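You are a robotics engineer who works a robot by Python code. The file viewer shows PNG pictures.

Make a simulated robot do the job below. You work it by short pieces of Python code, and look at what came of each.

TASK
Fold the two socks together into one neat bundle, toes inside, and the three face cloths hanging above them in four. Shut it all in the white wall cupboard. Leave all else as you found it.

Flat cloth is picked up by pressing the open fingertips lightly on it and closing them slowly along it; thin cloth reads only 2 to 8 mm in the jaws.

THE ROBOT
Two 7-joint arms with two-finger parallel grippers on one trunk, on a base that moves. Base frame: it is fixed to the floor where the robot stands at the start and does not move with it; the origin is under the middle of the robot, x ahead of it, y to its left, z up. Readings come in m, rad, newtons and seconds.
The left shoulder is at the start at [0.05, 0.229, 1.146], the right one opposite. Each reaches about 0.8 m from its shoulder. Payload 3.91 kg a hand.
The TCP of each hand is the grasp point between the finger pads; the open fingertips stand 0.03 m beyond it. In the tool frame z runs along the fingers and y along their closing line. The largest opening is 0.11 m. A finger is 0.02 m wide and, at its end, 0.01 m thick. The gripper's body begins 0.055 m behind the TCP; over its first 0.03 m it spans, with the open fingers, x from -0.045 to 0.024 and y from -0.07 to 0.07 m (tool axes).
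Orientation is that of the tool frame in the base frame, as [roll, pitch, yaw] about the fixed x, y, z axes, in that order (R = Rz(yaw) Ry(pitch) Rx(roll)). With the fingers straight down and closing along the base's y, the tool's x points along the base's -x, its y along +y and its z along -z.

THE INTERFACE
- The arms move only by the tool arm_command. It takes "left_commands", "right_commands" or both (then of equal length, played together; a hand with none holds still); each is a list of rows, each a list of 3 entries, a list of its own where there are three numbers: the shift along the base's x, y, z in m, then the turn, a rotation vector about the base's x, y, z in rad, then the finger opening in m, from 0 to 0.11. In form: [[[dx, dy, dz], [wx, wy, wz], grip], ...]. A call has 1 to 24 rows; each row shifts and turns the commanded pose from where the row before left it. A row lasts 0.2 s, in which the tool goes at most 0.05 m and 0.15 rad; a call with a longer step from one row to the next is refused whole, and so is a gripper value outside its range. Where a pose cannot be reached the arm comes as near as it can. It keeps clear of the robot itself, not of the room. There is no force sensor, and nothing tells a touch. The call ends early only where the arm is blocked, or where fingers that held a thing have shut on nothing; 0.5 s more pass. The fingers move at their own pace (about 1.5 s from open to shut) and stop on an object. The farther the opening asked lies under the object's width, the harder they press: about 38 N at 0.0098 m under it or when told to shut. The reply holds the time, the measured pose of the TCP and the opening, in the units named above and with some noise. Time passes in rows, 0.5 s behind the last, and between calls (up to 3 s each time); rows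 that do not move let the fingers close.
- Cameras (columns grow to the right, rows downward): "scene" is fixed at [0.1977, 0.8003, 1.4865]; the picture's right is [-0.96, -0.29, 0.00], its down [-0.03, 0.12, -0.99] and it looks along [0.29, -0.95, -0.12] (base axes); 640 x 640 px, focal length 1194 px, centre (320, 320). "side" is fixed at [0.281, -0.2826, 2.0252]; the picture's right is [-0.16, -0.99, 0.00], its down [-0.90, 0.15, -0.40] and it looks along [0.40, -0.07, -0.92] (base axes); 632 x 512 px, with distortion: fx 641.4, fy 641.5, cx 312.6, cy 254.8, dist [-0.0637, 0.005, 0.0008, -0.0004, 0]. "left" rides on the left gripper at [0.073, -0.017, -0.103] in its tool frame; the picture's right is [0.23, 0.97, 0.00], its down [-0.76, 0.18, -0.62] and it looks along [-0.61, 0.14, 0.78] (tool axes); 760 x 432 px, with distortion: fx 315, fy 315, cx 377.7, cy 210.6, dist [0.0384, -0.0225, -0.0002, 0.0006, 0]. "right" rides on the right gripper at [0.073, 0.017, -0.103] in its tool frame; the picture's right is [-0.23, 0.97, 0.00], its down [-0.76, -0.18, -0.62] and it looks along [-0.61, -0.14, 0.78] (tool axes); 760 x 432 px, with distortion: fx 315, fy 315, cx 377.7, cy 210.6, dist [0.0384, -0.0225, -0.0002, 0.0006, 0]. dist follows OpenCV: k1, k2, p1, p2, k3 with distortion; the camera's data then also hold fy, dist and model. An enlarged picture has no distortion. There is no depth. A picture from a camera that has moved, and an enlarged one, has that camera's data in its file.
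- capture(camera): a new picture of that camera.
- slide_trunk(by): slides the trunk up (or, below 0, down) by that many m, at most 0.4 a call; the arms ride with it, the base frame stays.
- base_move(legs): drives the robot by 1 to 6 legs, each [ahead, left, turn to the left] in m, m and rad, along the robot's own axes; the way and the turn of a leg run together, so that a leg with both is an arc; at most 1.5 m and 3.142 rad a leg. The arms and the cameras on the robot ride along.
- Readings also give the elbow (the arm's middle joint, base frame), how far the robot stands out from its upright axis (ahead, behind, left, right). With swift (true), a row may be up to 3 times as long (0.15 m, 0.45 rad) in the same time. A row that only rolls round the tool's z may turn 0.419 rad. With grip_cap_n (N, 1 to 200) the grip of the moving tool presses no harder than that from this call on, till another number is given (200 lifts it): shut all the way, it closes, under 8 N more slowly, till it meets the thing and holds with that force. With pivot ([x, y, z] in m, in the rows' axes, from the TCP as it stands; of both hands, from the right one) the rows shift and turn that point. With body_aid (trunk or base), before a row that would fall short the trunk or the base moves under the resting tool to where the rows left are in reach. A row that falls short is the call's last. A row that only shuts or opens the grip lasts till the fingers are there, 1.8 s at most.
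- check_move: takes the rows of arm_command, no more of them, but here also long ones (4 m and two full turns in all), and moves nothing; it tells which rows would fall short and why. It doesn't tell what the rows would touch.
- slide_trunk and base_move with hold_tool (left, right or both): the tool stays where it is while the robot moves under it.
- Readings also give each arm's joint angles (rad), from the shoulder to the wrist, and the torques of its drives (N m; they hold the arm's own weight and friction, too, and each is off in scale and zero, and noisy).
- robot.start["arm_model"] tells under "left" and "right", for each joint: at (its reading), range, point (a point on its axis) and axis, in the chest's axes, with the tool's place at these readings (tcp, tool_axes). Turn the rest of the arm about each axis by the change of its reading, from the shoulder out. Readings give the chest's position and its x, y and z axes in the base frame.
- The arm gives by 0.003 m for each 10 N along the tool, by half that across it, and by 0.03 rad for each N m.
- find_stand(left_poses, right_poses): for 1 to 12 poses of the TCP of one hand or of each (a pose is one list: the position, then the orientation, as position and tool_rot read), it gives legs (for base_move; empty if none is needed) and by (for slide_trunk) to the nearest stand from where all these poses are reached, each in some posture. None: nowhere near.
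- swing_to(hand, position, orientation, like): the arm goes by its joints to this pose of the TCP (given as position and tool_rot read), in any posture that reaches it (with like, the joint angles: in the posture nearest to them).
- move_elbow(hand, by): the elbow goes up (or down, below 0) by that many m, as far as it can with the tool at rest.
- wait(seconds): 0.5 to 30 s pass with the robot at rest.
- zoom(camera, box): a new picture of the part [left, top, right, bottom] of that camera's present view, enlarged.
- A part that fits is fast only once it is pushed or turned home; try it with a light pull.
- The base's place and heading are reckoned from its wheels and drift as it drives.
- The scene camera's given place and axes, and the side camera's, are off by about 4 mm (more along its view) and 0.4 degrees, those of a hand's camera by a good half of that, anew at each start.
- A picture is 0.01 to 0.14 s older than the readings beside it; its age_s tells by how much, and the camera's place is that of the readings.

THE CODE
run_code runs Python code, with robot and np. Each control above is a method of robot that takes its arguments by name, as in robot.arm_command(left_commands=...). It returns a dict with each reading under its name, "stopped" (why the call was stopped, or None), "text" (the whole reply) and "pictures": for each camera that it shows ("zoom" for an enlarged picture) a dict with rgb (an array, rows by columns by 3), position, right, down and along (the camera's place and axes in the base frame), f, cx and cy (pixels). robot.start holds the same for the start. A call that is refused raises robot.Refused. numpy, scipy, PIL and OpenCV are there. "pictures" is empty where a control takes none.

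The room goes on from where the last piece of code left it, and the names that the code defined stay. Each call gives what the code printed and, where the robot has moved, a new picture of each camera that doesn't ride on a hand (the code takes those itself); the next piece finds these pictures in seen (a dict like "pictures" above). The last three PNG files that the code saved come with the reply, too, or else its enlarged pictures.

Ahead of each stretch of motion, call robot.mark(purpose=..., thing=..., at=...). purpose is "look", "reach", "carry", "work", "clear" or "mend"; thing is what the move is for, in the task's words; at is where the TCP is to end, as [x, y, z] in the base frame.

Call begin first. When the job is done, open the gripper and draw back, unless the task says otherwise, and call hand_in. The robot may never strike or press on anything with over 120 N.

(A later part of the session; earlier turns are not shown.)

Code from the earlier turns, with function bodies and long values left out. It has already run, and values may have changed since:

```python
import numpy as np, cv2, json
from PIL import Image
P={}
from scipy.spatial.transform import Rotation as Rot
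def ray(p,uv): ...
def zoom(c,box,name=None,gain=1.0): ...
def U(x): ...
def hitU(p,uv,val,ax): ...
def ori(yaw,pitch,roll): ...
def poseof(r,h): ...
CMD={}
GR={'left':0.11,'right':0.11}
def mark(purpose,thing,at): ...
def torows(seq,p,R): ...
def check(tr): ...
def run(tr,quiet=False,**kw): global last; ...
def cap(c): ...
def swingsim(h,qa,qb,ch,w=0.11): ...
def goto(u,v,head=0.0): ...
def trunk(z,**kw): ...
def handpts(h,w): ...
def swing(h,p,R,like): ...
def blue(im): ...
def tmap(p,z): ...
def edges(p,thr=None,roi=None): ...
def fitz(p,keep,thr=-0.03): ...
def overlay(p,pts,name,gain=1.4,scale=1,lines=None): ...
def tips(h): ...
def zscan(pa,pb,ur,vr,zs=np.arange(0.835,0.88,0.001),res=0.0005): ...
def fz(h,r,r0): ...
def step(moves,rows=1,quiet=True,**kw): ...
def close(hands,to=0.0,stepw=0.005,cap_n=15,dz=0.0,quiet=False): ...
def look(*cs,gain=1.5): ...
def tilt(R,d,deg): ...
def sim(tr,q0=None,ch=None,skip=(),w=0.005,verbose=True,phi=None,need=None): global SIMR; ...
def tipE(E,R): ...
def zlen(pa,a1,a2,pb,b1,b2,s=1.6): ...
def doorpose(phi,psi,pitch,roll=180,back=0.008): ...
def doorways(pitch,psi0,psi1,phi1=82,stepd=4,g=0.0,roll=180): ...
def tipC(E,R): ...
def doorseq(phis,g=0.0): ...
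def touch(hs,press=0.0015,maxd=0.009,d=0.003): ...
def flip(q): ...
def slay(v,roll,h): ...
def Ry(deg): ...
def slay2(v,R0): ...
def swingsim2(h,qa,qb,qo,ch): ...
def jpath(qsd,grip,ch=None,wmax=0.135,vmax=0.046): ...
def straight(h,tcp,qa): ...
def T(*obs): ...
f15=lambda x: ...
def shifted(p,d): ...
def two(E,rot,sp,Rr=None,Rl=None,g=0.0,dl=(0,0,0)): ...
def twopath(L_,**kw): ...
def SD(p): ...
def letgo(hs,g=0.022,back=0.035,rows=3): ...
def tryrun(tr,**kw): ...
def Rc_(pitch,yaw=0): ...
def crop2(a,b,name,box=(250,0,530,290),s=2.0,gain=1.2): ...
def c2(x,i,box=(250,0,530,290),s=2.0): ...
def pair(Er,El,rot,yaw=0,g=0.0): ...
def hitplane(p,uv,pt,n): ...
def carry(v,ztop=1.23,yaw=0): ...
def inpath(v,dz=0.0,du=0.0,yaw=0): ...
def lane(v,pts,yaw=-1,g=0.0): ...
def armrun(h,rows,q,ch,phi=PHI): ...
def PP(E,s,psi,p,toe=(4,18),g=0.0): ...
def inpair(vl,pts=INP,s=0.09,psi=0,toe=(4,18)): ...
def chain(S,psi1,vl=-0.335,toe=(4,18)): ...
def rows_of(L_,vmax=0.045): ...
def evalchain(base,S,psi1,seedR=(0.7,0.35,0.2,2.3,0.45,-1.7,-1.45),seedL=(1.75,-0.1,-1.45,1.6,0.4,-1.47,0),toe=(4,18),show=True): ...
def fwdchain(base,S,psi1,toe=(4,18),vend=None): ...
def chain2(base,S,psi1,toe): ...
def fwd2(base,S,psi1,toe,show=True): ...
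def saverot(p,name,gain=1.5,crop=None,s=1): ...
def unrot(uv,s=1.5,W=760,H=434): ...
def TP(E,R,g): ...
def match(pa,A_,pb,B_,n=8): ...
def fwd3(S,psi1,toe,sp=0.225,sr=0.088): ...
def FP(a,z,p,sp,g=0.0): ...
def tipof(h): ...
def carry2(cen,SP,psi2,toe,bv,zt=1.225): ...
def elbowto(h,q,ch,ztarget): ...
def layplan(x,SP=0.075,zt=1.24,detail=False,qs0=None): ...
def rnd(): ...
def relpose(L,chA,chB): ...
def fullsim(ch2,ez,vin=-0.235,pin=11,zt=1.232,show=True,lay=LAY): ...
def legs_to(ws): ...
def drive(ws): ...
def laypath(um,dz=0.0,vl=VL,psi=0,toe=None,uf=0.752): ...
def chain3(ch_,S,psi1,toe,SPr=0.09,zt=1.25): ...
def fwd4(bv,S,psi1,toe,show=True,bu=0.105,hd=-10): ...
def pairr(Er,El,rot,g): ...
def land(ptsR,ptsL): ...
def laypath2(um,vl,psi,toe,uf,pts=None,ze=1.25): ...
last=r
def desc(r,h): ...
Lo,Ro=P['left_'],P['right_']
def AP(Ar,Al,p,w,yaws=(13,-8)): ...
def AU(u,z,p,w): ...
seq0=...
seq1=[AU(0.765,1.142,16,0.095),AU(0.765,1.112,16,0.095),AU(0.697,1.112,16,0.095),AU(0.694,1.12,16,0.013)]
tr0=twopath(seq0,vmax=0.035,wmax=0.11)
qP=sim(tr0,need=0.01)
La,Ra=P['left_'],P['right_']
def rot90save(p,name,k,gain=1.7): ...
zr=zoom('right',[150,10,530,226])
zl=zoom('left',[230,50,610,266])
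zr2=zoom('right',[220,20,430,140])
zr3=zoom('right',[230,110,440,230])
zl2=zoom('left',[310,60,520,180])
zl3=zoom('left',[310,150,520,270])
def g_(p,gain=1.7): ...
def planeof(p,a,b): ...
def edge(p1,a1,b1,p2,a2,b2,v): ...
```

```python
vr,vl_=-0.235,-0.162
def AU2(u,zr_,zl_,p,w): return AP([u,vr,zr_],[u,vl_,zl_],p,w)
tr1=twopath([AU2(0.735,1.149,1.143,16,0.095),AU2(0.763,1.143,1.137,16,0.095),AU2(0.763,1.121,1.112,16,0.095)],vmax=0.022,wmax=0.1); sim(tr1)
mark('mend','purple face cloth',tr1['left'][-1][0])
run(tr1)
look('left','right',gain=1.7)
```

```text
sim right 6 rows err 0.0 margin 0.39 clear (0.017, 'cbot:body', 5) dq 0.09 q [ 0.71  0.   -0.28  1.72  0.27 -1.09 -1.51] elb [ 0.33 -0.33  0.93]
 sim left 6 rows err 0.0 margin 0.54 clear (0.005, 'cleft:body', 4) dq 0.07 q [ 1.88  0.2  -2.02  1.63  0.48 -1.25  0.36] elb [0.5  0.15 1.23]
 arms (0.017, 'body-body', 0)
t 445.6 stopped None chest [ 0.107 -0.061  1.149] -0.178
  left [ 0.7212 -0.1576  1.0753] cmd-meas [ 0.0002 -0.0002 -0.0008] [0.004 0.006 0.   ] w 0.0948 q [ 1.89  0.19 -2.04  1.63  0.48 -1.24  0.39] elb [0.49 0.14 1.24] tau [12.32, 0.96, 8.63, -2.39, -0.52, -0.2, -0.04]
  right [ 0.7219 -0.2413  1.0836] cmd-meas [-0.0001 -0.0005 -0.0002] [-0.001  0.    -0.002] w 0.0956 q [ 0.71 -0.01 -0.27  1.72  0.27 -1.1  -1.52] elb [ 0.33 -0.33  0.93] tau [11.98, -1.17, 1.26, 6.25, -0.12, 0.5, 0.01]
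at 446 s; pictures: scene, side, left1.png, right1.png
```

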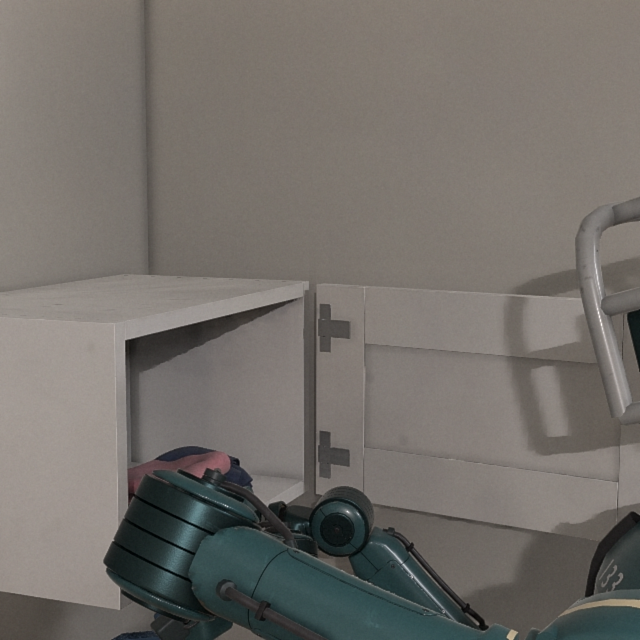

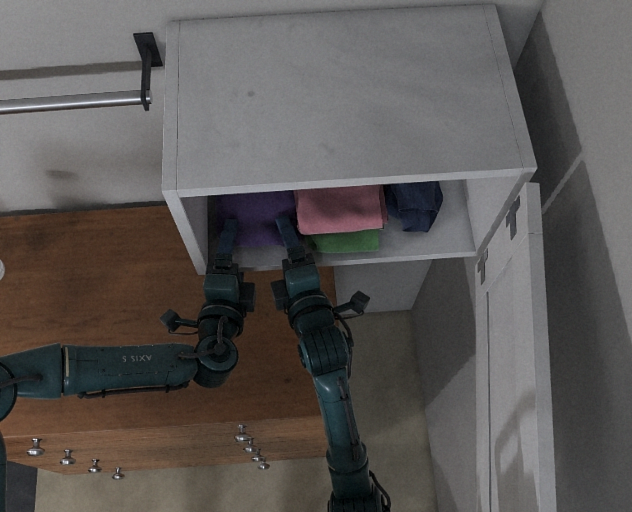

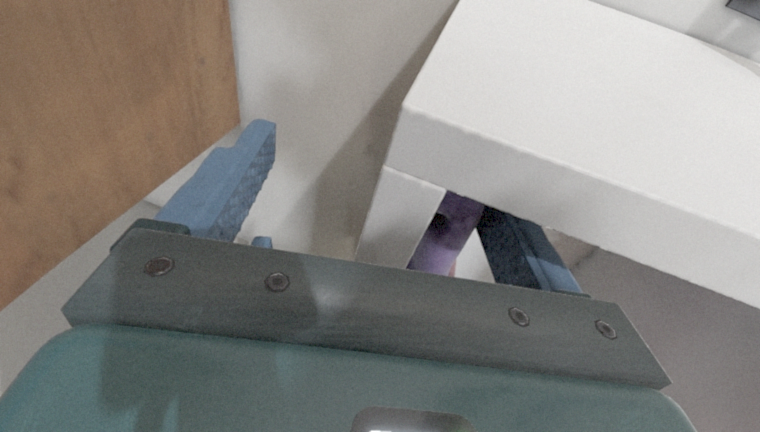

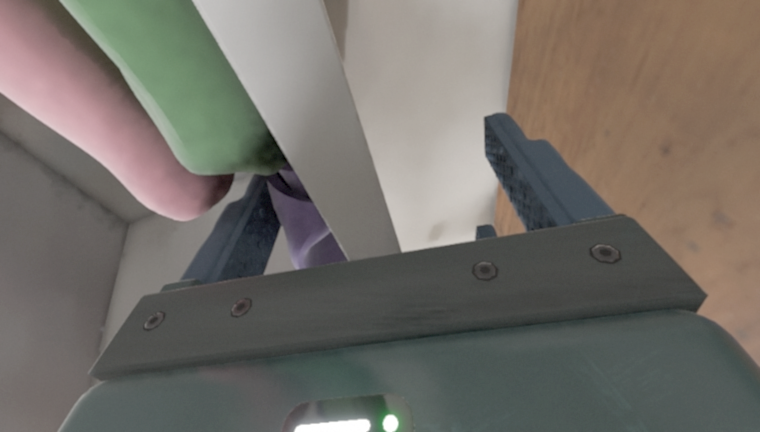

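```python
step({'right':([0,0,-0.008],None),'left':([0,0,-0.006],None)},rows=1,quiet=False)
```

```text
t 446.2 stopped None chest [ 0.107 -0.061  1.149] -0.178
  left [ 0.721  -0.1572  1.0709] cmd-meas [ 0.0004 -0.0006 -0.0024] [0.005 0.009 0.   ] w 0.095 q [ 1.88  0.19 -2.05  1.63  0.47 -1.25  0.4 ] elb [0.5  0.14 1.23] tau [11.12, 0.31, 7.54, -1.92, -0.17, -0.08, -0.03]
  right [ 0.7212 -0.2411  1.0789] cmd-meas [ 0.0006 -0.0007 -0.0035] [-0.001  0.007 -0.002] w 0.0961 q [ 0.7  -0.   -0.27  1.72  0.27 -1.08 -1.52] elb [ 0.33 -0.33  0.92] tau [9.48, -0.78, 1.0, 4.31, -0.08, -0.07, -0.08]
at 446 s; pictures: scene, side
```

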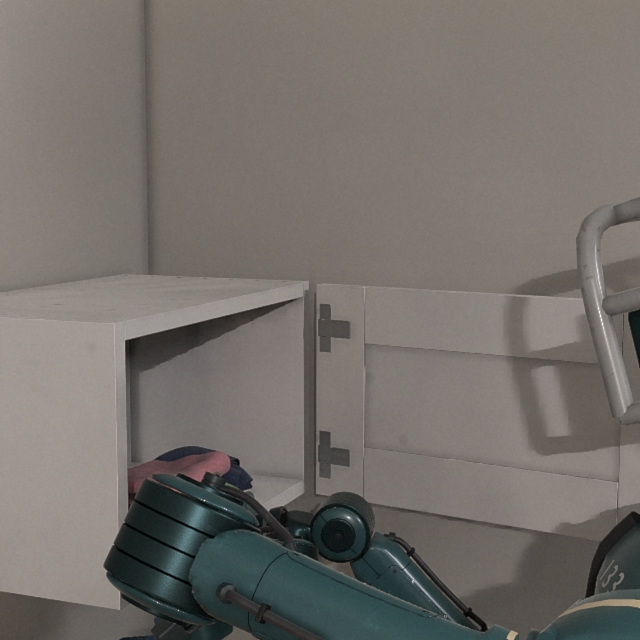

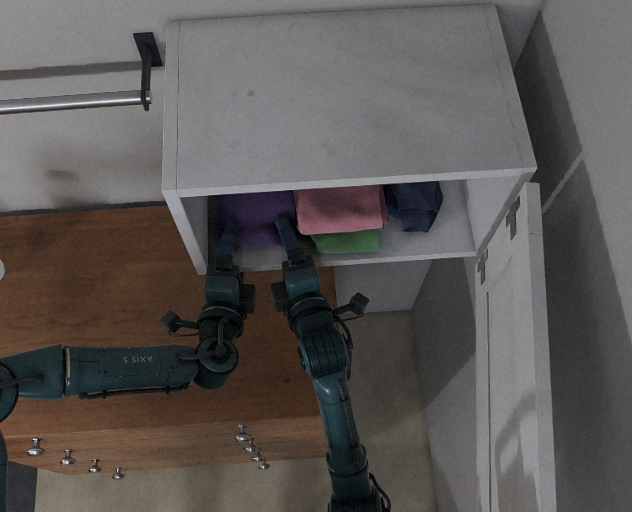

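```python
mark('mend','purple face cloth',CMD['left'][0]+[-0.064,0,0])
tr={h:[(CMD[h][0]+np.array([-0.064*(i+1)/7,0,dz]),CMD[h][1],GR[h]) for i in range(7)] for h,dz in(('left',-0.0015),('right',-0.0005))}
run(tr)
look('left','right',gain=1.7); zoom('side',[190,180,340,300],'z1.png',gain=1.8)
```

```text
t 448.1 stopped None chest [ 0.106 -0.061  1.15 ] -0.178
  left [ 0.6577 -0.1573  1.0698] cmd-meas [-0.0004 -0.0005 -0.0028] [0.005 0.011 0.   ] w 0.0953 q [ 1.91  0.18 -2.03  1.84  0.48 -1.44  0.48] elb [0.49 0.14 1.25] tau [9.41, -0.04, 7.12, -1.25, 0.02, -0.08, 0.02]
  right [ 0.6576 -0.2418  1.0775] cmd-meas [ 0.0002  0.     -0.0026] [-0.003  0.008  0.   ] w 0.0961 q [ 0.55  0.03 -0.27  1.99  0.25 -1.2  -1.49] elb [ 0.29 -0.33  0.9 ] tau [8.26, -1.11, 0.76, 3.47, -0.16, -0.04, -0.06]
at 448 s; pictures: scene, side, left1.png, right1.png, z1.png
```

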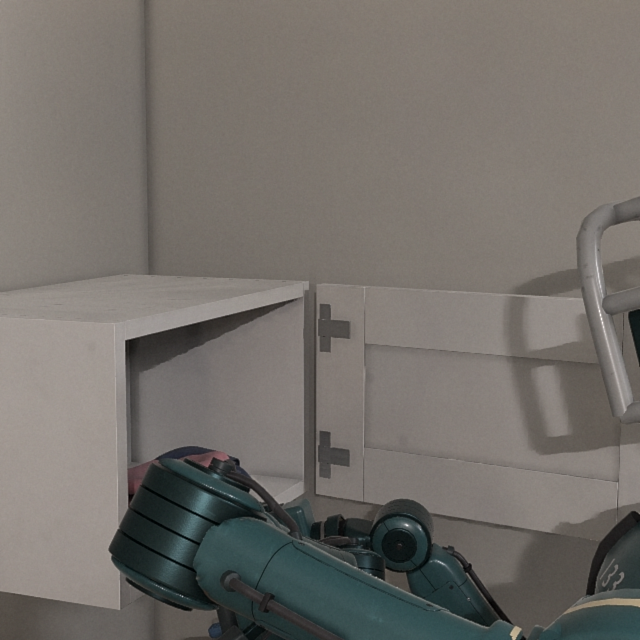

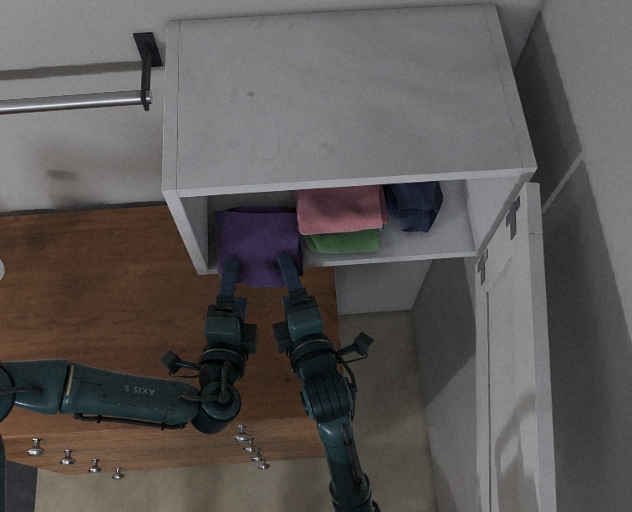

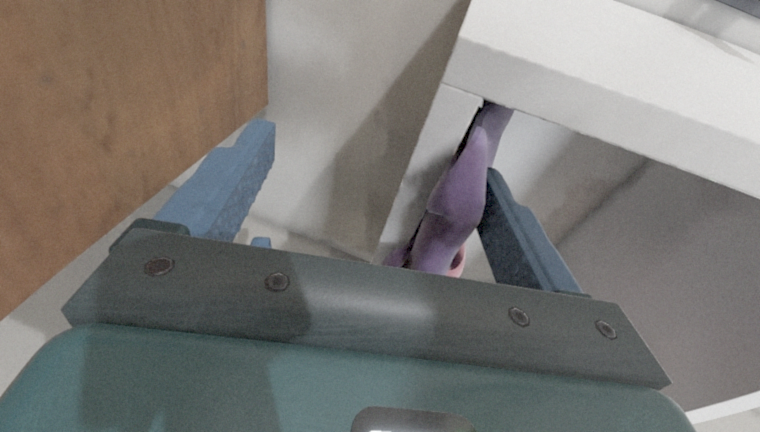

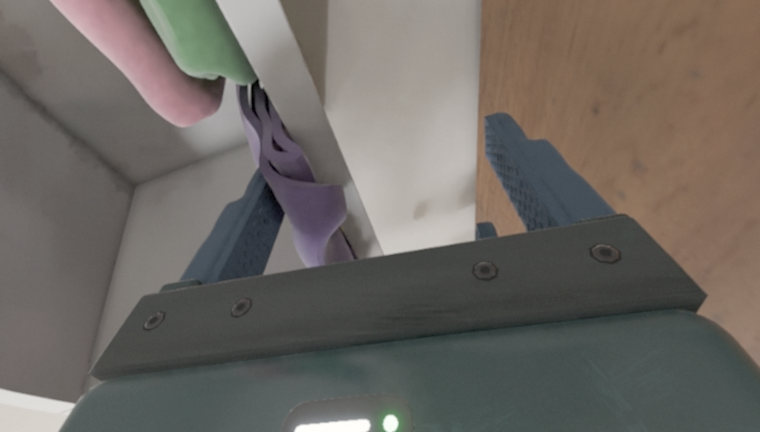

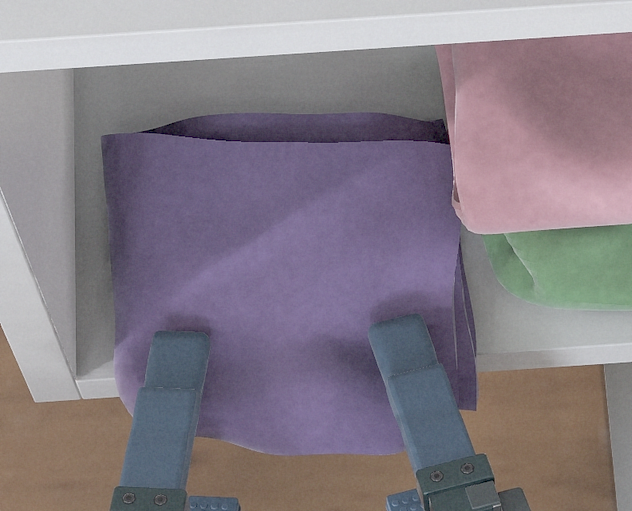

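```python
za=zoom('right',[210,65,390,275]); zb=zoom('left',[350,80,530,290]); zc=zoom('side',[262,200,322,295])
zr2=zoom('right',[215,70,385,167]); zr3=zoom('right',[235,165,405,262])
Image.fromarray(np.rot90(g_(za,1.9),-1)).save('z2.png'); Image.fromarray(np.rot90(g_(zb,1.9),1)).save('z1.png'); Image.fromarray(g_(zc,2.0)).save('z3.png')
print(za['rgb'].shape)
```

```text
(434, 760, 3)
at 448 s; pictures: z2.png, z1.png, z3.png
```

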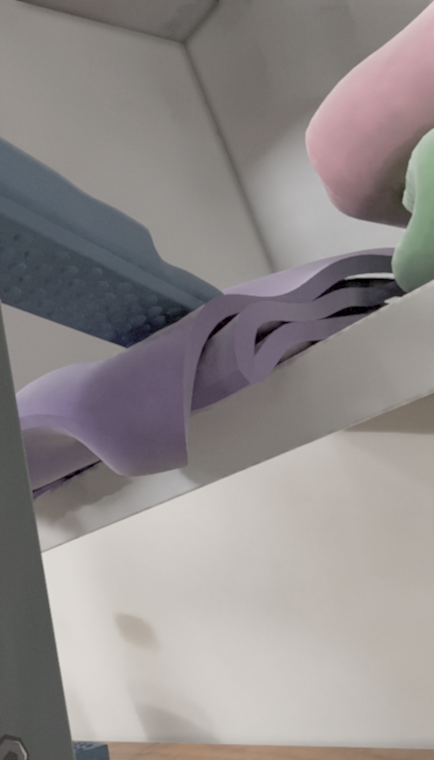

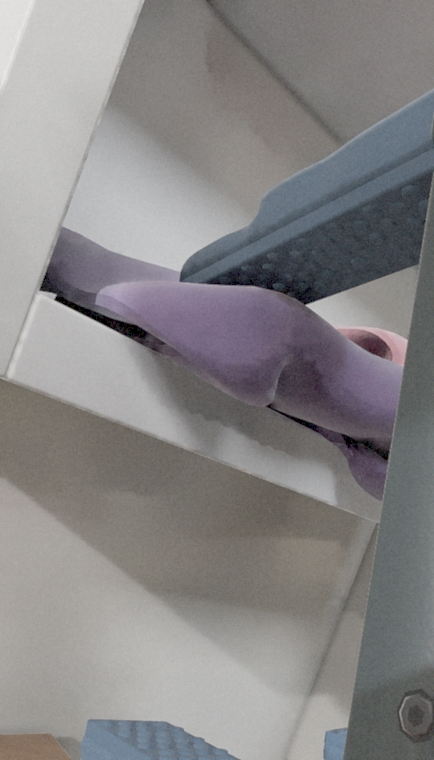

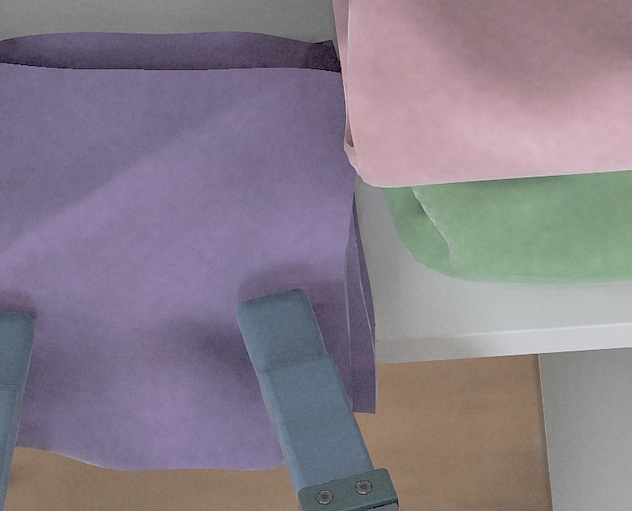

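```python
print('inner loop',hitU(SD(zc),(375,412),1.108,2).round(4),'outer front',hitU(SD(zc),(200,470),1.11,2).round(4),'finger tip R',hitU(SD(zc),(272,297),1.124,2).round(4),'edge',hitU(SD(zc),(450,340),1.103,2).round(4))
print('back',hitU(SD(zc),(150,70),1.118,2).round(4),hitU(SD(zc),(150,33),1.11,2).round(4),hitU(SD(zc),(330,42),1.11,2).round(4))
def Aof(h,meas=True):
    p,R=poseof(last,h) if meas else CMD[h]; n=R[:,1]*np.sign(R[2,1]); w=last[h+'_gripper_width']; return p+0.03*R[:,2]+n*w/2
print(Aof('right'),Aof('left'))
```

```text
inner loop [ 0.6654 -0.269   1.108 ] outer front [ 0.6507 -0.2183  1.11  ] finger tip R [ 0.6965 -0.242   1.124 ] edge [ 0.6882 -0.2924  1.103 ]
back [ 0.7749 -0.2101  1.118 ] [ 0.7916 -0.2103  1.11  ] [ 0.7845 -0.2639  1.11  ]
[ 0.6986 -0.2351  1.116 ] [ 0.699  -0.1613  1.1079]
at 448 s; pictures: none, as the robot has not moved
```

```python
Ar,Al=Aof('right'),Aof('left')
stp=[(0.084,0.0,0.002,17.5),(0.073,0.0,0.003,19),(0.062,0,0.003,20.5),(0.051,0,0.003,22),(0.04,-0.002,0.003,23),(0.029,-0.006,0.003,24),(0.02,-0.009,0.003,24),(0.014,-0.01,0.004,24)]
Lq=[AP([0.699+du,vr,Ar[2]+dz],[0.699+du,vl_,Al[2]+dz],p,w) for w,du,dz,p in stp]
tr={'right':[x[0] for x in Lq],'left':[x[1] for x in Lq]}
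for h in tr: tr[h]+= [(tr[h][-1][0],tr[h][-1][1],0.0)]*2
sim(tr,need=0.005)
mark('mend','purple face cloth',tr['left'][-1][0])
run(tr,grip_cap_n=30)
look('left','right',gain=1.7); zoom('side',[190,180,340,300],'z1.png',gain=1.8)
```

```text
sim right 10 rows err 0.0 margin 0.41 clear (0.076, 'cbot:body', 0) dq 0.07 q [ 0.78  0.01 -0.26  1.94  0.3  -1.5  -1.41] elb [ 0.34 -0.33  0.94]
 sim left 10 rows err 0.0 margin 0.57 clear (0.052, 'cleft:body', 4) dq 0.06 q [ 2.    0.24 -1.89  1.8   0.75 -1.36  0.28] elb [0.48 0.16 1.27]
 arms (0.019, 'body-body', 0)
t 451.0 stopped None chest [ 0.107 -0.061  1.15 ] -0.178
  left [ 0.659  -0.1586  1.118 ] cmd-meas [-0.      0.0008 -0.0004] [0.007 0.003 0.002] w 0.0115 q [ 2.    0.24 -1.89  1.8   0.74 -1.36  0.29] elb [0.48 0.16 1.27] tau [10.73, 0.73, 8.04, -2.36, -0.5, -0.22, -0.08]
  right [ 0.6595 -0.2415  1.1259] cmd-meas [-0.     -0.0002 -0.0004] [ 0.002 -0.005 -0.003] w 0.0115 q [ 0.78  0.   -0.26  1.94  0.3  -1.51 -1.42] elb [ 0.34 -0.33  0.94] tau [12.42, -1.08, 1.93, 4.47, -0.18, 0.6, -0.03]
at 451 s; pictures: scene, side, left1.png, right1.png, z1.png
```

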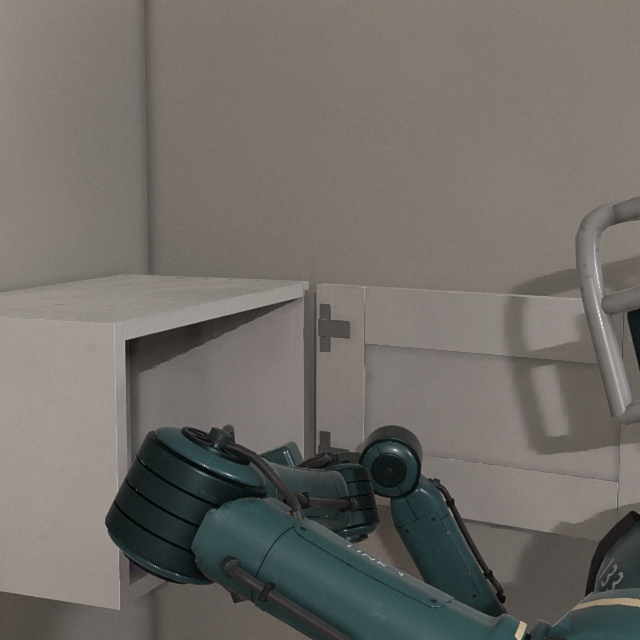

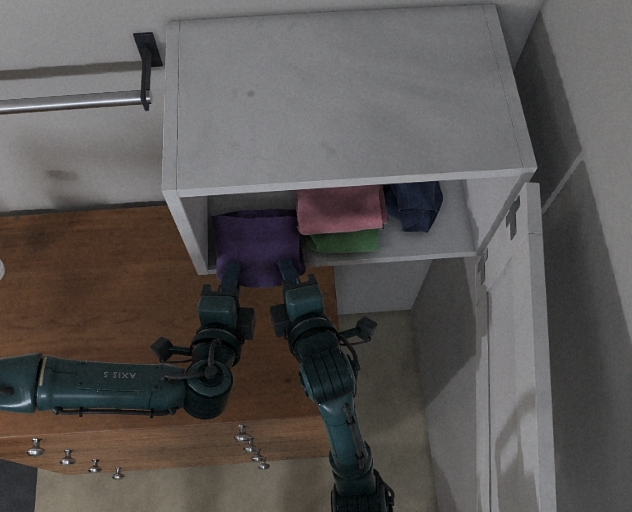

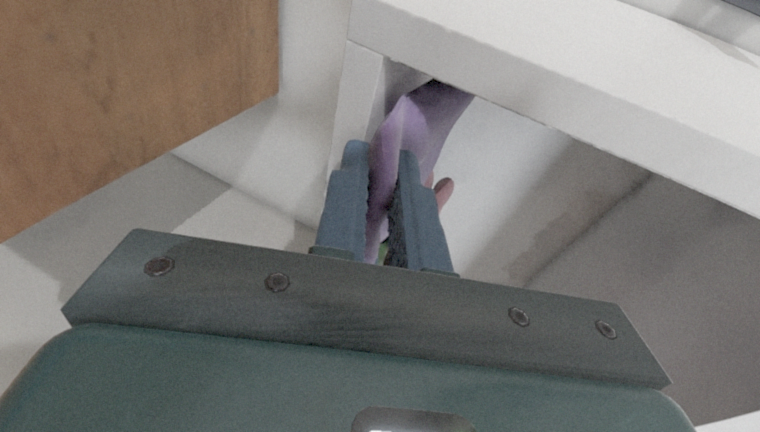

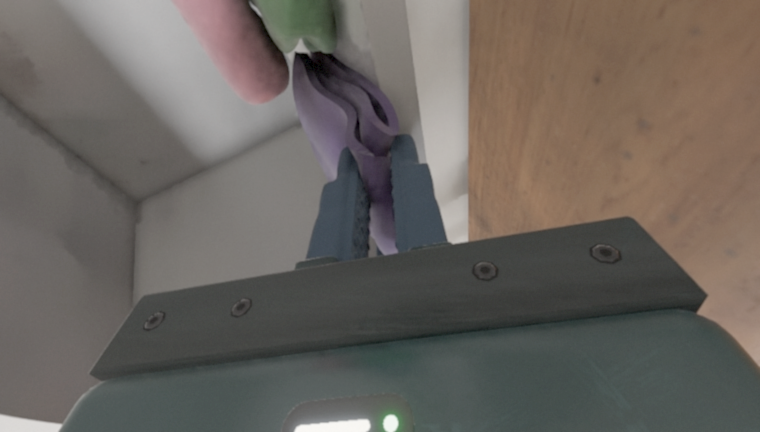

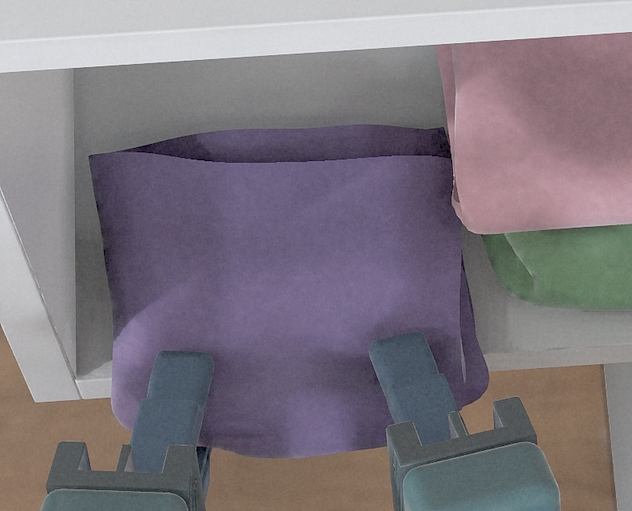

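```python
Er,El=tipof('right'),tipof('left'); print(Er,El)
SP=0.075; toe3=(13,8); vc=(Er[1]+El[1])/2
def PZ(E,s,psi,p,toe,dz=0.003):
    a,b=PP(E,s,psi,p,toe); return ((a[0]+[0,0,dz],a[1],0.0),(b[0]-[0,0,dz],b[1],0.0))
UP=[PZ([0.652,vc,1.125],0.074,0,24,toe3,0.004),PZ([0.632,vc,1.175],SP,0,22,toe3),PZ([0.635,vc-0.01,1.256],SP,-1,12,(12,10))]
trU=twopath(UP,vmax=0.025,wmax=0.1); sim(trU,need=0.01)
mark('mend','purple face cloth',trU['left'][-1][0])
run(trU,grip_cap_n=30)
look('left','right',gain=1.6); zoom('side',[190,210,340,330],'z1.png',gain=1.8)
```

```text
[ 0.6862 -0.235   1.1136] [ 0.6862 -0.162   1.1055]
 sim right 8 rows err 0.0 margin 0.27 clear (0.091, 'door:upper', 7) dq 0.07 q [ 1.04  0.01 -0.22  2.08  0.3  -1.69 -1.35] elb [ 0.39 -0.34  1.01]
 sim left 8 rows err 0.0 margin 0.5 clear (0.067, 'cleft:body', 0) dq 0.05 q [ 2.23  0.25 -1.74  1.88  0.81 -1.47  0.18] elb [0.45 0.17 1.34]
 arms (0.019, 'body-body', 0)
t 453.1 stopped None chest [ 0.107 -0.061  1.149] -0.178
  left [ 0.607  -0.1668  1.2597] cmd-meas [-0.0001  0.0015 -0.0006] [-0.001 -0.001 -0.004] w 0.0113 q [ 2.25  0.24 -1.75  1.87  0.83 -1.46  0.19] elb [0.44 0.17 1.34] tau [10.62, 2.32, 7.78, -3.91, -0.87, -0.53, -0.08]
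  right [ 0.6059 -0.2518  1.2656] cmd-meas [-0.0003  0.     -0.0005] [ 0.    -0.004 -0.003] w 0.0114 q [ 1.04 -0.02 -0.2   2.07  0.29 -1.7  -1.38] elb [ 0.39 -0.33  1.01] tau [11.96, -0.15, 2.73, 2.35, -0.67, 0.98, -0.03]
at 454 s; pictures: scene, side, left1.png, right1.png, z1.png
```

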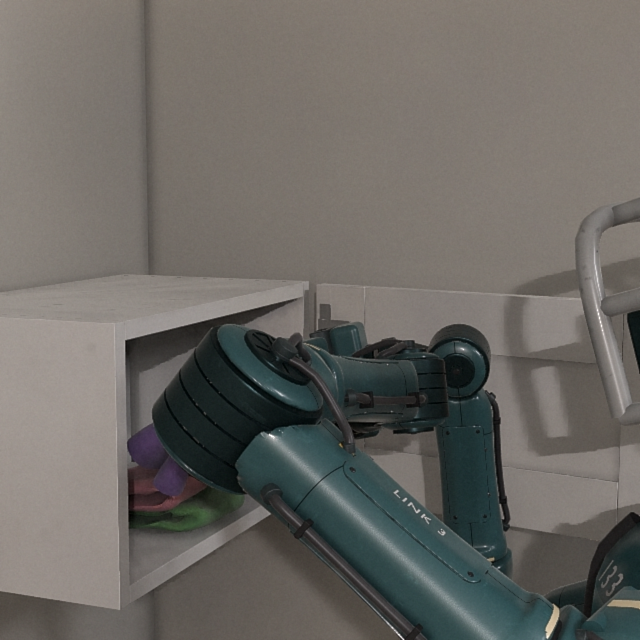

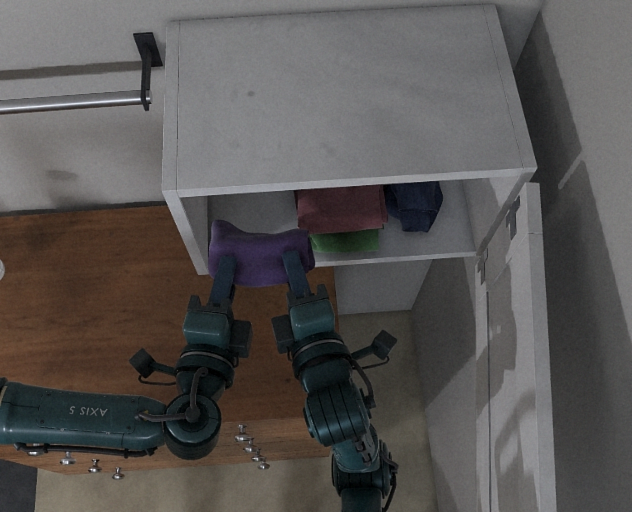

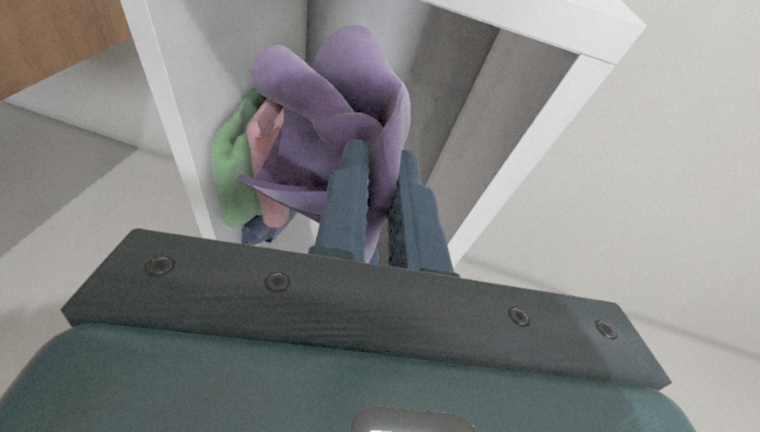

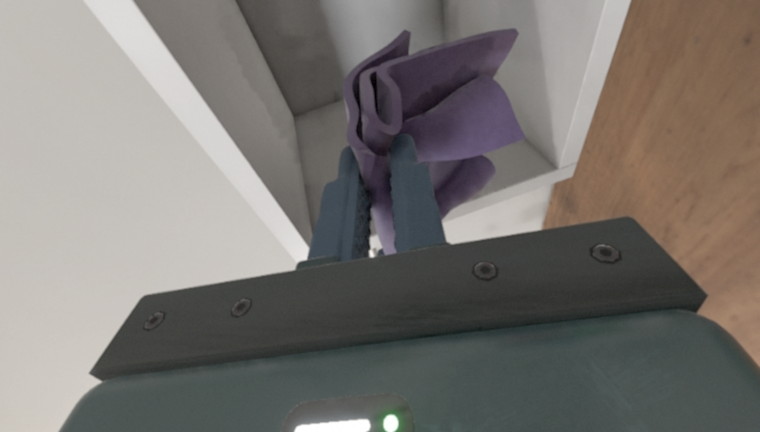

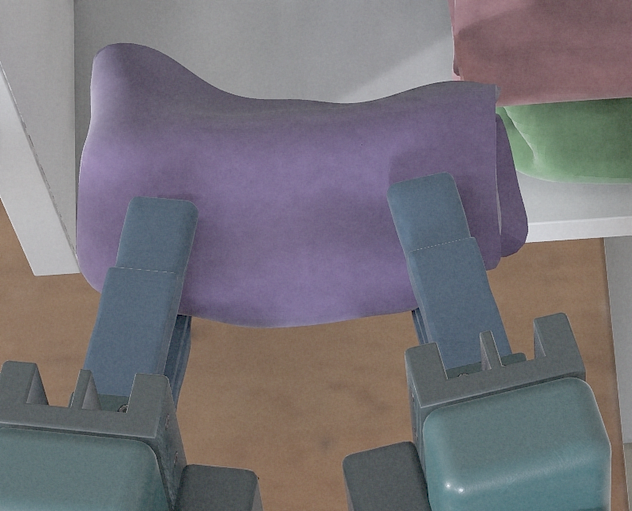

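```python
Lh,Rh=P['left_'],P['right_']
za=zoom('right',[330,20,540,140]); zb=zoom('right',[330,120,540,240]); zc=zoom('left',[220,15,430,135]); zd=zoom('left',[220,125,430,245])
Image.fromarray(np.hstack([np.rot90(g_(zb,1.9),-1),np.rot90(g_(za,1.9),-1)])).save('z2.png')
Image.fromarray(np.hstack([np.rot90(g_(zc,1.7),1),np.rot90(g_(zd,1.7),1)])).save('z1.png')
ze=zoom('scene',[110,400,250,540],'z3.png',gain=1.9)
print(T((Lh,(238,179)),(Rh,(524,138))))
```

```text
(array([ 0.6377, -0.2216,  1.1781]), [0.0022, 0.0022])
at 454 s; pictures: z2.png, z1.png, z3.png
```

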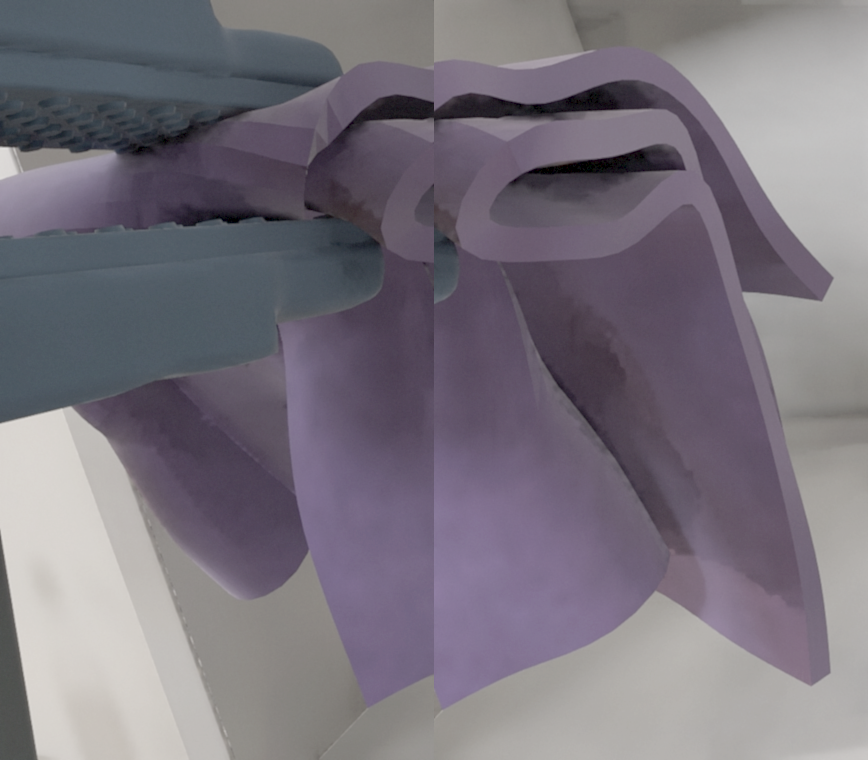

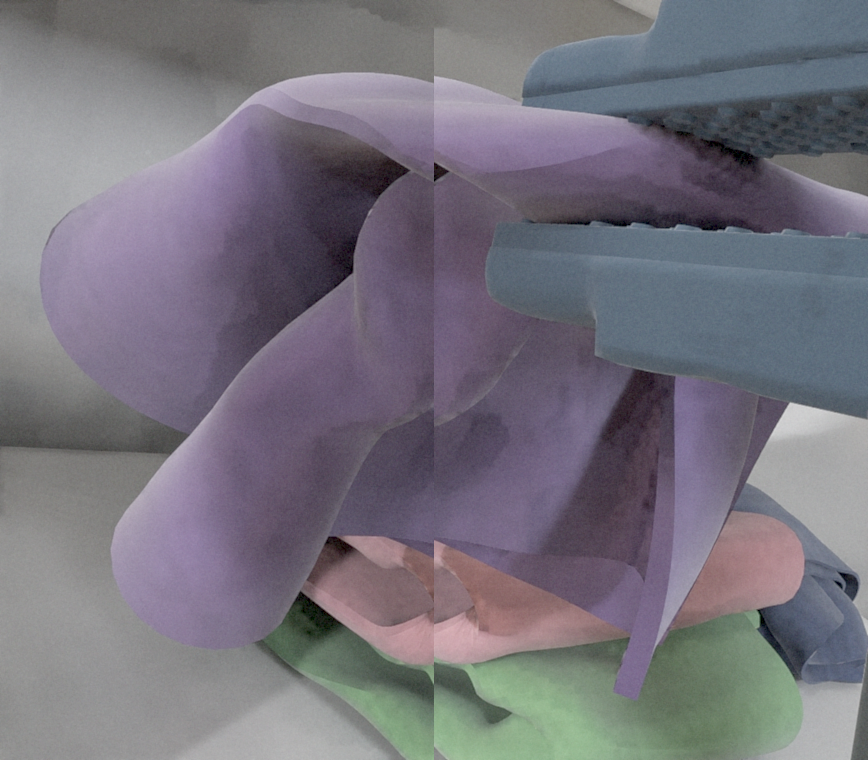

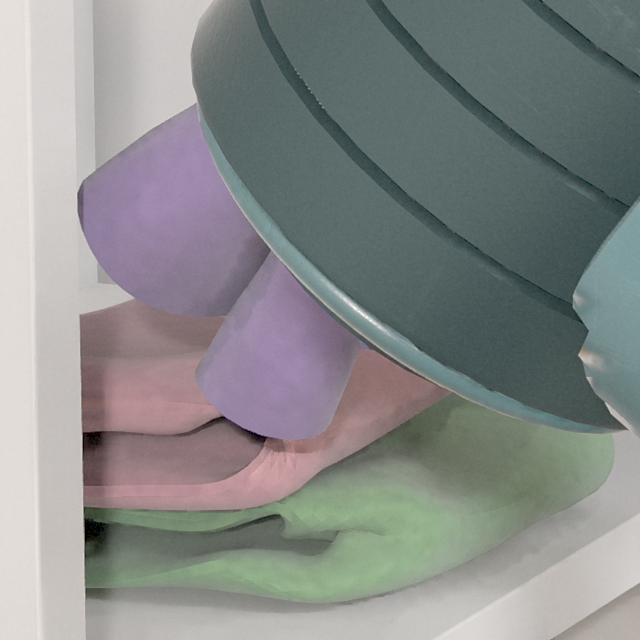

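```python
def PRoll(El,psi,p,rho,s=0.075,toe=(12,10),g=(0.0,0.0)):
    """pair rolled by rho about the finger axis (left hand goes up); El = left tip centre"""
    a,b=PP([0,0,0],s,psi,p,toe); d=ori(psi,p,0)[:,2]; M=Rot.from_rotvec(d*np.radians(rho)).as_matrix()
    Ra_,Rb_=M@a[1],M@b[1]; Ea,Eb=M@(a[0]+0.03*a[1][:,2]),M@(b[0]+0.03*b[1][:,2]); off=np.array(El)-Eb
    return TP(Ea+off,Ra_,g[0]),TP(Eb+off,Rb_,g[1])
print(tipof('left'),tipof('right'))
for El,psi_,p_,rho in(([0.64,-0.2,1.28],-5,35,90),([0.64,-0.2,1.28],-5,35,75),([0.64,-0.18,1.28],5,35,80),([0.64,-0.2,1.28],-15,35,80),([0.63,-0.18,1.28],5,40,70)):
    mid=PRoll((np.array(El)+tipof('left'))/2,psi_/2,(p_+12)/2,rho/2); end=PRoll(El,psi_,p_,rho)
    print(El,psi_,p_,rho,'right tip',(end[0][0]+0.03*end[0][1][:,2]).round(3))
    sim(twopath([mid,end],vmax=0.03,wmax=0.13))
```

```text
[ 0.6357 -0.171   1.253 ] [ 0.6343 -0.246   1.259 ]
[0.64, -0.2, 1.28] -5 35 90 right tip [ 0.597 -0.196  1.219]
 sim right 14 rows err 0.0 margin 0.0 clear (0.085, 'trunk:fore', 9) dq 0.16 q [ 0.98 -0.4  -0.36  2.09 -0.39 -1.99  0.1 ] elb [ 0.38 -0.21  1.01]
 sim left 14 rows err 0.0 margin 0.4 clear (0.091, 'ctop:body', 13) dq 0.17 q [ 2.35  0.   -1.7   1.17  1.59 -1.51 -1.91] elb [0.41 0.1  1.36]
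 arms (0.018, 'body-body', 1)
[0.64, -0.2, 1.28] -5 35 75 right tip [ 0.597 -0.216  1.221]
 sim right 12 rows err 0.0 margin 0.0 clear (0.096, 'trunk:fore', 9) dq 0.15 q [ 0.98 -0.4  -0.26  2.12 -0.32 -1.99 -0.23] elb [ 0.38 -0.22  1.01]
 sim left 12 rows err 0.0 margin 0.44 clear (0.094, 'ctop:body', 9) dq 0.17 q [ 2.33  0.04 -1.67  1.21  1.57 -1.48 -1.64] elb [0.42 0.11 1.36]
 arms (0.018, 'body-body', 1)
[0.64, -0.18, 1.28] 5 35 80 right tip [ 0.599 -0.197  1.219]
 sim right 12 rows err 0.0 margin 0.0 clear (0.095, 'trunk:fore', 9) dq 0.16 q [ 0.98 -0.4  -0.22  2.13 -0.16 -1.98 -0.19] elb [ 0.38 -0.22  1.01]
 sim left 12 rows err 0.0 margin 0.4 clear (0.086, 'ctop:body', 11) dq 0.17 q [ 2.35  0.   -1.71  1.17  1.57 -1.59 -1.61] elb [0.41 0.1  1.37]
 arms (0.018, 'body-body', 8)
[0.64, -0.2, 1.28] -15 35 80 right tip [ 0.596 -0.202  1.219]
 sim right 14 rows err 0.0006 margin 0.0 clear (0.09, 'trunk:fore', 10) dq 0.15 q [ 1.   -0.4  -0.42  2.05 -0.53 -2.01  0.02] elb [ 0.38 -0.21  1.01]
 sim left 14 rows err 0.0 margin 0.52 clear (0.084, 'cleft:body', 13) dq 0.16 q [ 2.32  0.11 -1.66  1.28  1.6  -1.39 -1.87] elb [0.42 0.13 1.36]
 arms (0.018, 'body-body', 2)
[0.63, -0.18, 1.28] 5 40 70 right tip [ 0.587 -0.21   1.226]
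 sim right 11 rows err 0.0 margin 0.0 clear (0.054, 'door:upper', 10) dq 0.45 q [ 1.24  0.14 -0.46  2.09  0.54 -2.01  0.26] elb [ 0.4  -0.38  1.07]
 sim left 11 rows err 0.0 margin 0.38 clear (0.086, 'ctop:body', 10) dq 0.17 q [ 2.34  0.02 -1.65  1.15  1.61 -1.62 -1.46] elb [0.42 0.1  1.36]
 arms (0.019, 'body-body', 1)
at 454 s; pictures: none, as the robot has not moved
```

```python
for El,psi_,p_,rho in(([0.635,-0.19,1.23],0,32,80),([0.635,-0.19,1.22],0,30,80),([0.635,-0.19,1.22],0,35,85),([0.635,-0.19,1.21],0,30,85)):
    mid=PRoll((np.array(El)+tipof('left'))/2,psi_/2,(p_+12)/2,rho/2); end=PRoll(El,psi_,p_,rho)
    rd=(end[0][0]+0.03*end[0][1][:,2]-np.array(El))/0.075
    print(El,psi_,p_,rho,'ridge slope',np.degrees(np.arcsin(-rd[2])).round(0))
    sim(twopath([mid,end],vmax=0.03,wmax=0.13))
```

```text
[0.635, -0.19, 1.23] 0 32 80 ridge slope 57.0
 sim right 13 rows err 0.0 margin 0.01 clear (0.052, 'trunk:fore', 11) dq 0.15 q [ 0.72 -0.4  -0.32  2.24 -0.3  -1.81 -0.2 ] elb [ 0.34 -0.21  0.95]
 sim left 13 rows err 0.0 margin 0.46 clear (0.095, 'ctop:cam', 12) dq 0.14 q [ 2.32  0.06 -1.76  1.4   1.49 -1.47 -1.49] elb [0.42 0.11 1.36]
 arms (0.018, 'body-body', 2)
[0.635, -0.19, 1.22] 0 30 80 ridge slope 59.0
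 sim right 12 rows err 0.0 margin 0.01 clear (0.036, 'trunk:fore', 11) dq 0.16 q [ 0.64 -0.4  -0.33  2.26 -0.31 -1.72 -0.21] elb [ 0.32 -0.2   0.93]
 sim left 12 rows err 0.0 margin 0.46 clear (0.098, 'ctop:cam', 11) dq 0.15 q [ 2.32  0.06 -1.79  1.46  1.46 -1.44 -1.43] elb [0.42 0.11 1.36]
 arms (0.018, 'body-body', 1)
[0.635, -0.19, 1.22] 0 35 85 ridge slope 55.0
 sim right 13 rows err 0.0 margin 0.0 clear (0.052, 'trunk:fore', 10) dq 0.16 q [ 0.72 -0.4  -0.36  2.23 -0.33 -1.86 -0.08] elb [ 0.34 -0.21  0.95]
 sim left 13 rows err 0.0 margin 0.45 clear (0.084, 'ctop:cam', 12) dq 0.15 q [ 2.3   0.05 -1.76  1.37  1.53 -1.48 -1.6 ] elb [0.43 0.11 1.35]
 arms (0.018, 'body-body', 2)
[0.635, -0.19, 1.21] 0 30 85 ridge slope 60.0
 sim right 13 rows err 0.0 margin 0.01 clear (0.025, 'trunk:fore', 11) dq 0.16 q [ 0.59 -0.4  -0.38  2.26 -0.35 -1.68 -0.1 ] elb [ 0.31 -0.2   0.92]
 sim left 13 rows err 0.0 margin 0.45 clear (0.096, 'ctop:cam', 12) dq 0.15 q [ 2.32  0.05 -1.8   1.47  1.46 -1.44 -1.5 ] elb [0.42 0.11 1.36]
 arms (0.018, 'body-body', 1)
at 454 s; pictures: none, as the robot has not moved
```

```python
for El,psi_,p_,rho in(([0.635,-0.26,1.245],0,30,75),([0.635,-0.27,1.245],0,30,75),([0.635,-0.26,1.245],8,30,75),([0.635,-0.25,1.24],10,33,80)):
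    mid=PRoll((np.array(El)+tipof('left'))/2,psi_/2,(p_+12)/2,rho/2); end=PRoll(El,psi_,p_,rho)
    rd=(end[0][0]+0.03*end[0][1][:,2]-np.array(El))/0.075
    print(El,psi_,p_,rho,'ridge slope',np.degrees(np.arcsin(-rd[2])).round(0))
    tr=twopath([mid,end],vmax=0.03,wmax=0.13); sim(tr)
    if psi_==8: check(tr)
```

```text
[0.635, -0.26, 1.245] 0 30 75 ridge slope 57.0
 sim right 12 rows err 0.0 margin 0.04 clear (0.073, 'trunk:fore', 11) dq 0.09 q [ 0.8  -0.36 -0.02  2.27 -0.12 -1.84 -0.48] elb [ 0.35 -0.23  0.96]
 sim left 12 rows err 0.0 margin 0.23 clear (0.101, 'ctop:body', 8) dq 0.16 q [ 2.29 -0.17 -1.73  1.1   1.46 -1.47 -1.47] elb [0.41 0.04 1.35]
 arms (0.018, 'body-body', 7)
[0.635, -0.27, 1.245] 0 30 75 ridge slope 57.0
 sim right 12 rows err 0.0 margin 0.05 clear (0.076, 'trunk:fore', 11) dq 0.09 q [ 0.81 -0.35  0.01  2.27 -0.1  -1.84 -0.49] elb [ 0.35 -0.23  0.96]
 sim left 12 rows err 0.0 margin 0.19 clear (0.098, 'trunk:fore', 11) dq 0.16 q [ 2.28 -0.21 -1.73  1.05  1.46 -1.48 -1.49] elb [0.41 0.03 1.34]
 arms (0.019, 'body-body', 6)
[0.635, -0.26, 1.245] 8 30 75 ridge slope 57.0
 sim right 11 rows err 0.0 margin 0.07 clear (0.083, 'trunk:fore', 9) dq 0.09 q [ 0.83 -0.33  0.1   2.24  0.09 -1.88 -0.55] elb [ 0.36 -0.24  0.97]
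 sim left 11 rows err 0.0 margin 0.13 clear (0.093, 'ctop:body', 10) dq 0.18 q [ 2.28 -0.27 -1.74  0.97  1.46 -1.57 -1.42] elb [0.4  0.02 1.34]
 arms (0.019, 'body-body', 6)
every row is in reach
[0.635, -0.25, 1.24] 10 33 80 ridge slope 56.0
 sim right 12 rows err 0.0 margin 0.04 clear (0.082, 'trunk:fore', 10) dq 0.09 q [ 0.85 -0.36  0.07  2.24  0.04 -1.93 -0.47] elb [ 0.36 -0.23  0.97]
 sim left 12 rows err 0.0 margin 0.13 clear (0.089, 'ctop:body', 10) dq 0.17 q [ 2.27 -0.27 -1.74  0.93  1.5  -1.61 -1.52] elb [0.4  0.02 1.34]
 arms (0.018, 'body-body', 7)
at 454 s; pictures: scene, side
```

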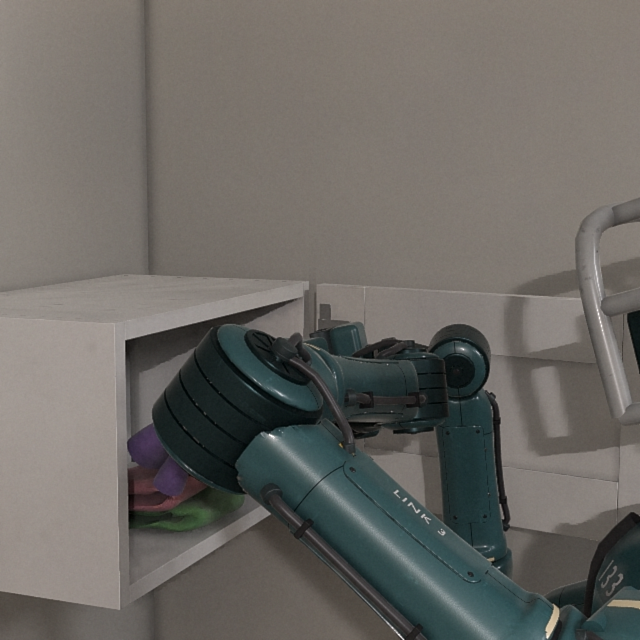

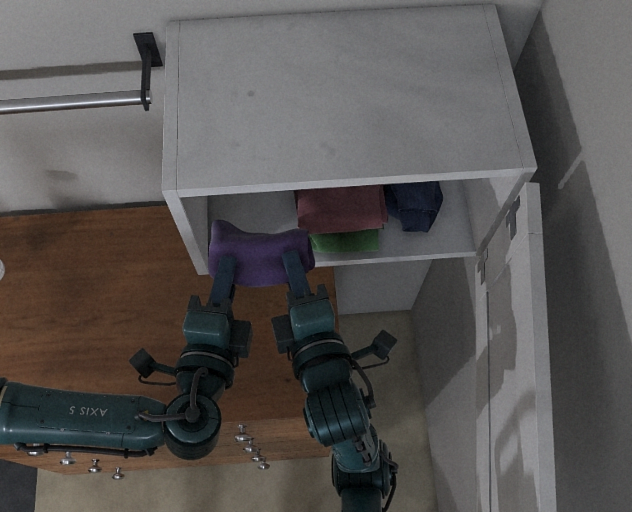

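```python
El=np.array([0.638,-0.255,1.245]); psi_,p_,rho=4,30,78
midR=PRoll((El+tipof('left'))/2,psi_/2,(p_+12)/2,rho/2); endR=PRoll(El,psi_,p_,rho)
tr=twopath([midR,endR],vmax=0.03,wmax=0.13); sim(tr,need=0.03)
mark('mend','purple face cloth',endR[1][0])
run(tr,grip_cap_n=30)
look('left','right',gain=1.6); Lb,Rb=P['left_'],P['right_']
```

```text
sim right 12 rows err 0.0 margin 0.02 clear (0.073, 'trunk:fore', 10) dq 0.09 q [ 0.8  -0.38  0.01  2.26 -0.07 -1.83 -0.47] elb [ 0.35 -0.22  0.96]
 sim left 12 rows err 0.0 margin 0.19 clear (0.095, 'ctop:body', 11) dq 0.16 q [ 2.29 -0.21 -1.74  1.04  1.47 -1.52 -1.5 ] elb [0.41 0.03 1.34]
 arms (0.018, 'body-body', 7)
t 456.4 stopped None chest [ 0.107 -0.061  1.15 ] -0.178
  left [ 0.614  -0.2565  1.2639] cmd-meas [0.0009 0.001  0.0003] [ 0.    -0.004 -0.002] w 0.0115 q [ 2.28 -0.21 -1.74  1.04  1.46 -1.53 -1.5 ] elb [0.41 0.03 1.34] tau [12.34, 4.63, 5.63, -4.63, -1.51, -0.06, -0.1]
  right [ 0.5743 -0.2765  1.1914] cmd-meas [-0.0001  0.0001 -0.0005] [ 0.003  0.004 -0.003] w 0.0106 q [ 0.81 -0.15 -0.11  2.26  0.1  -1.82 -0.23] elb [ 0.36 -0.29  0.95] tau [9.56, -0.91, 0.21, 1.71, -0.24, 0.0, 0.25]
at 457 s; pictures: scene, side, left1.png, right1.png
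```

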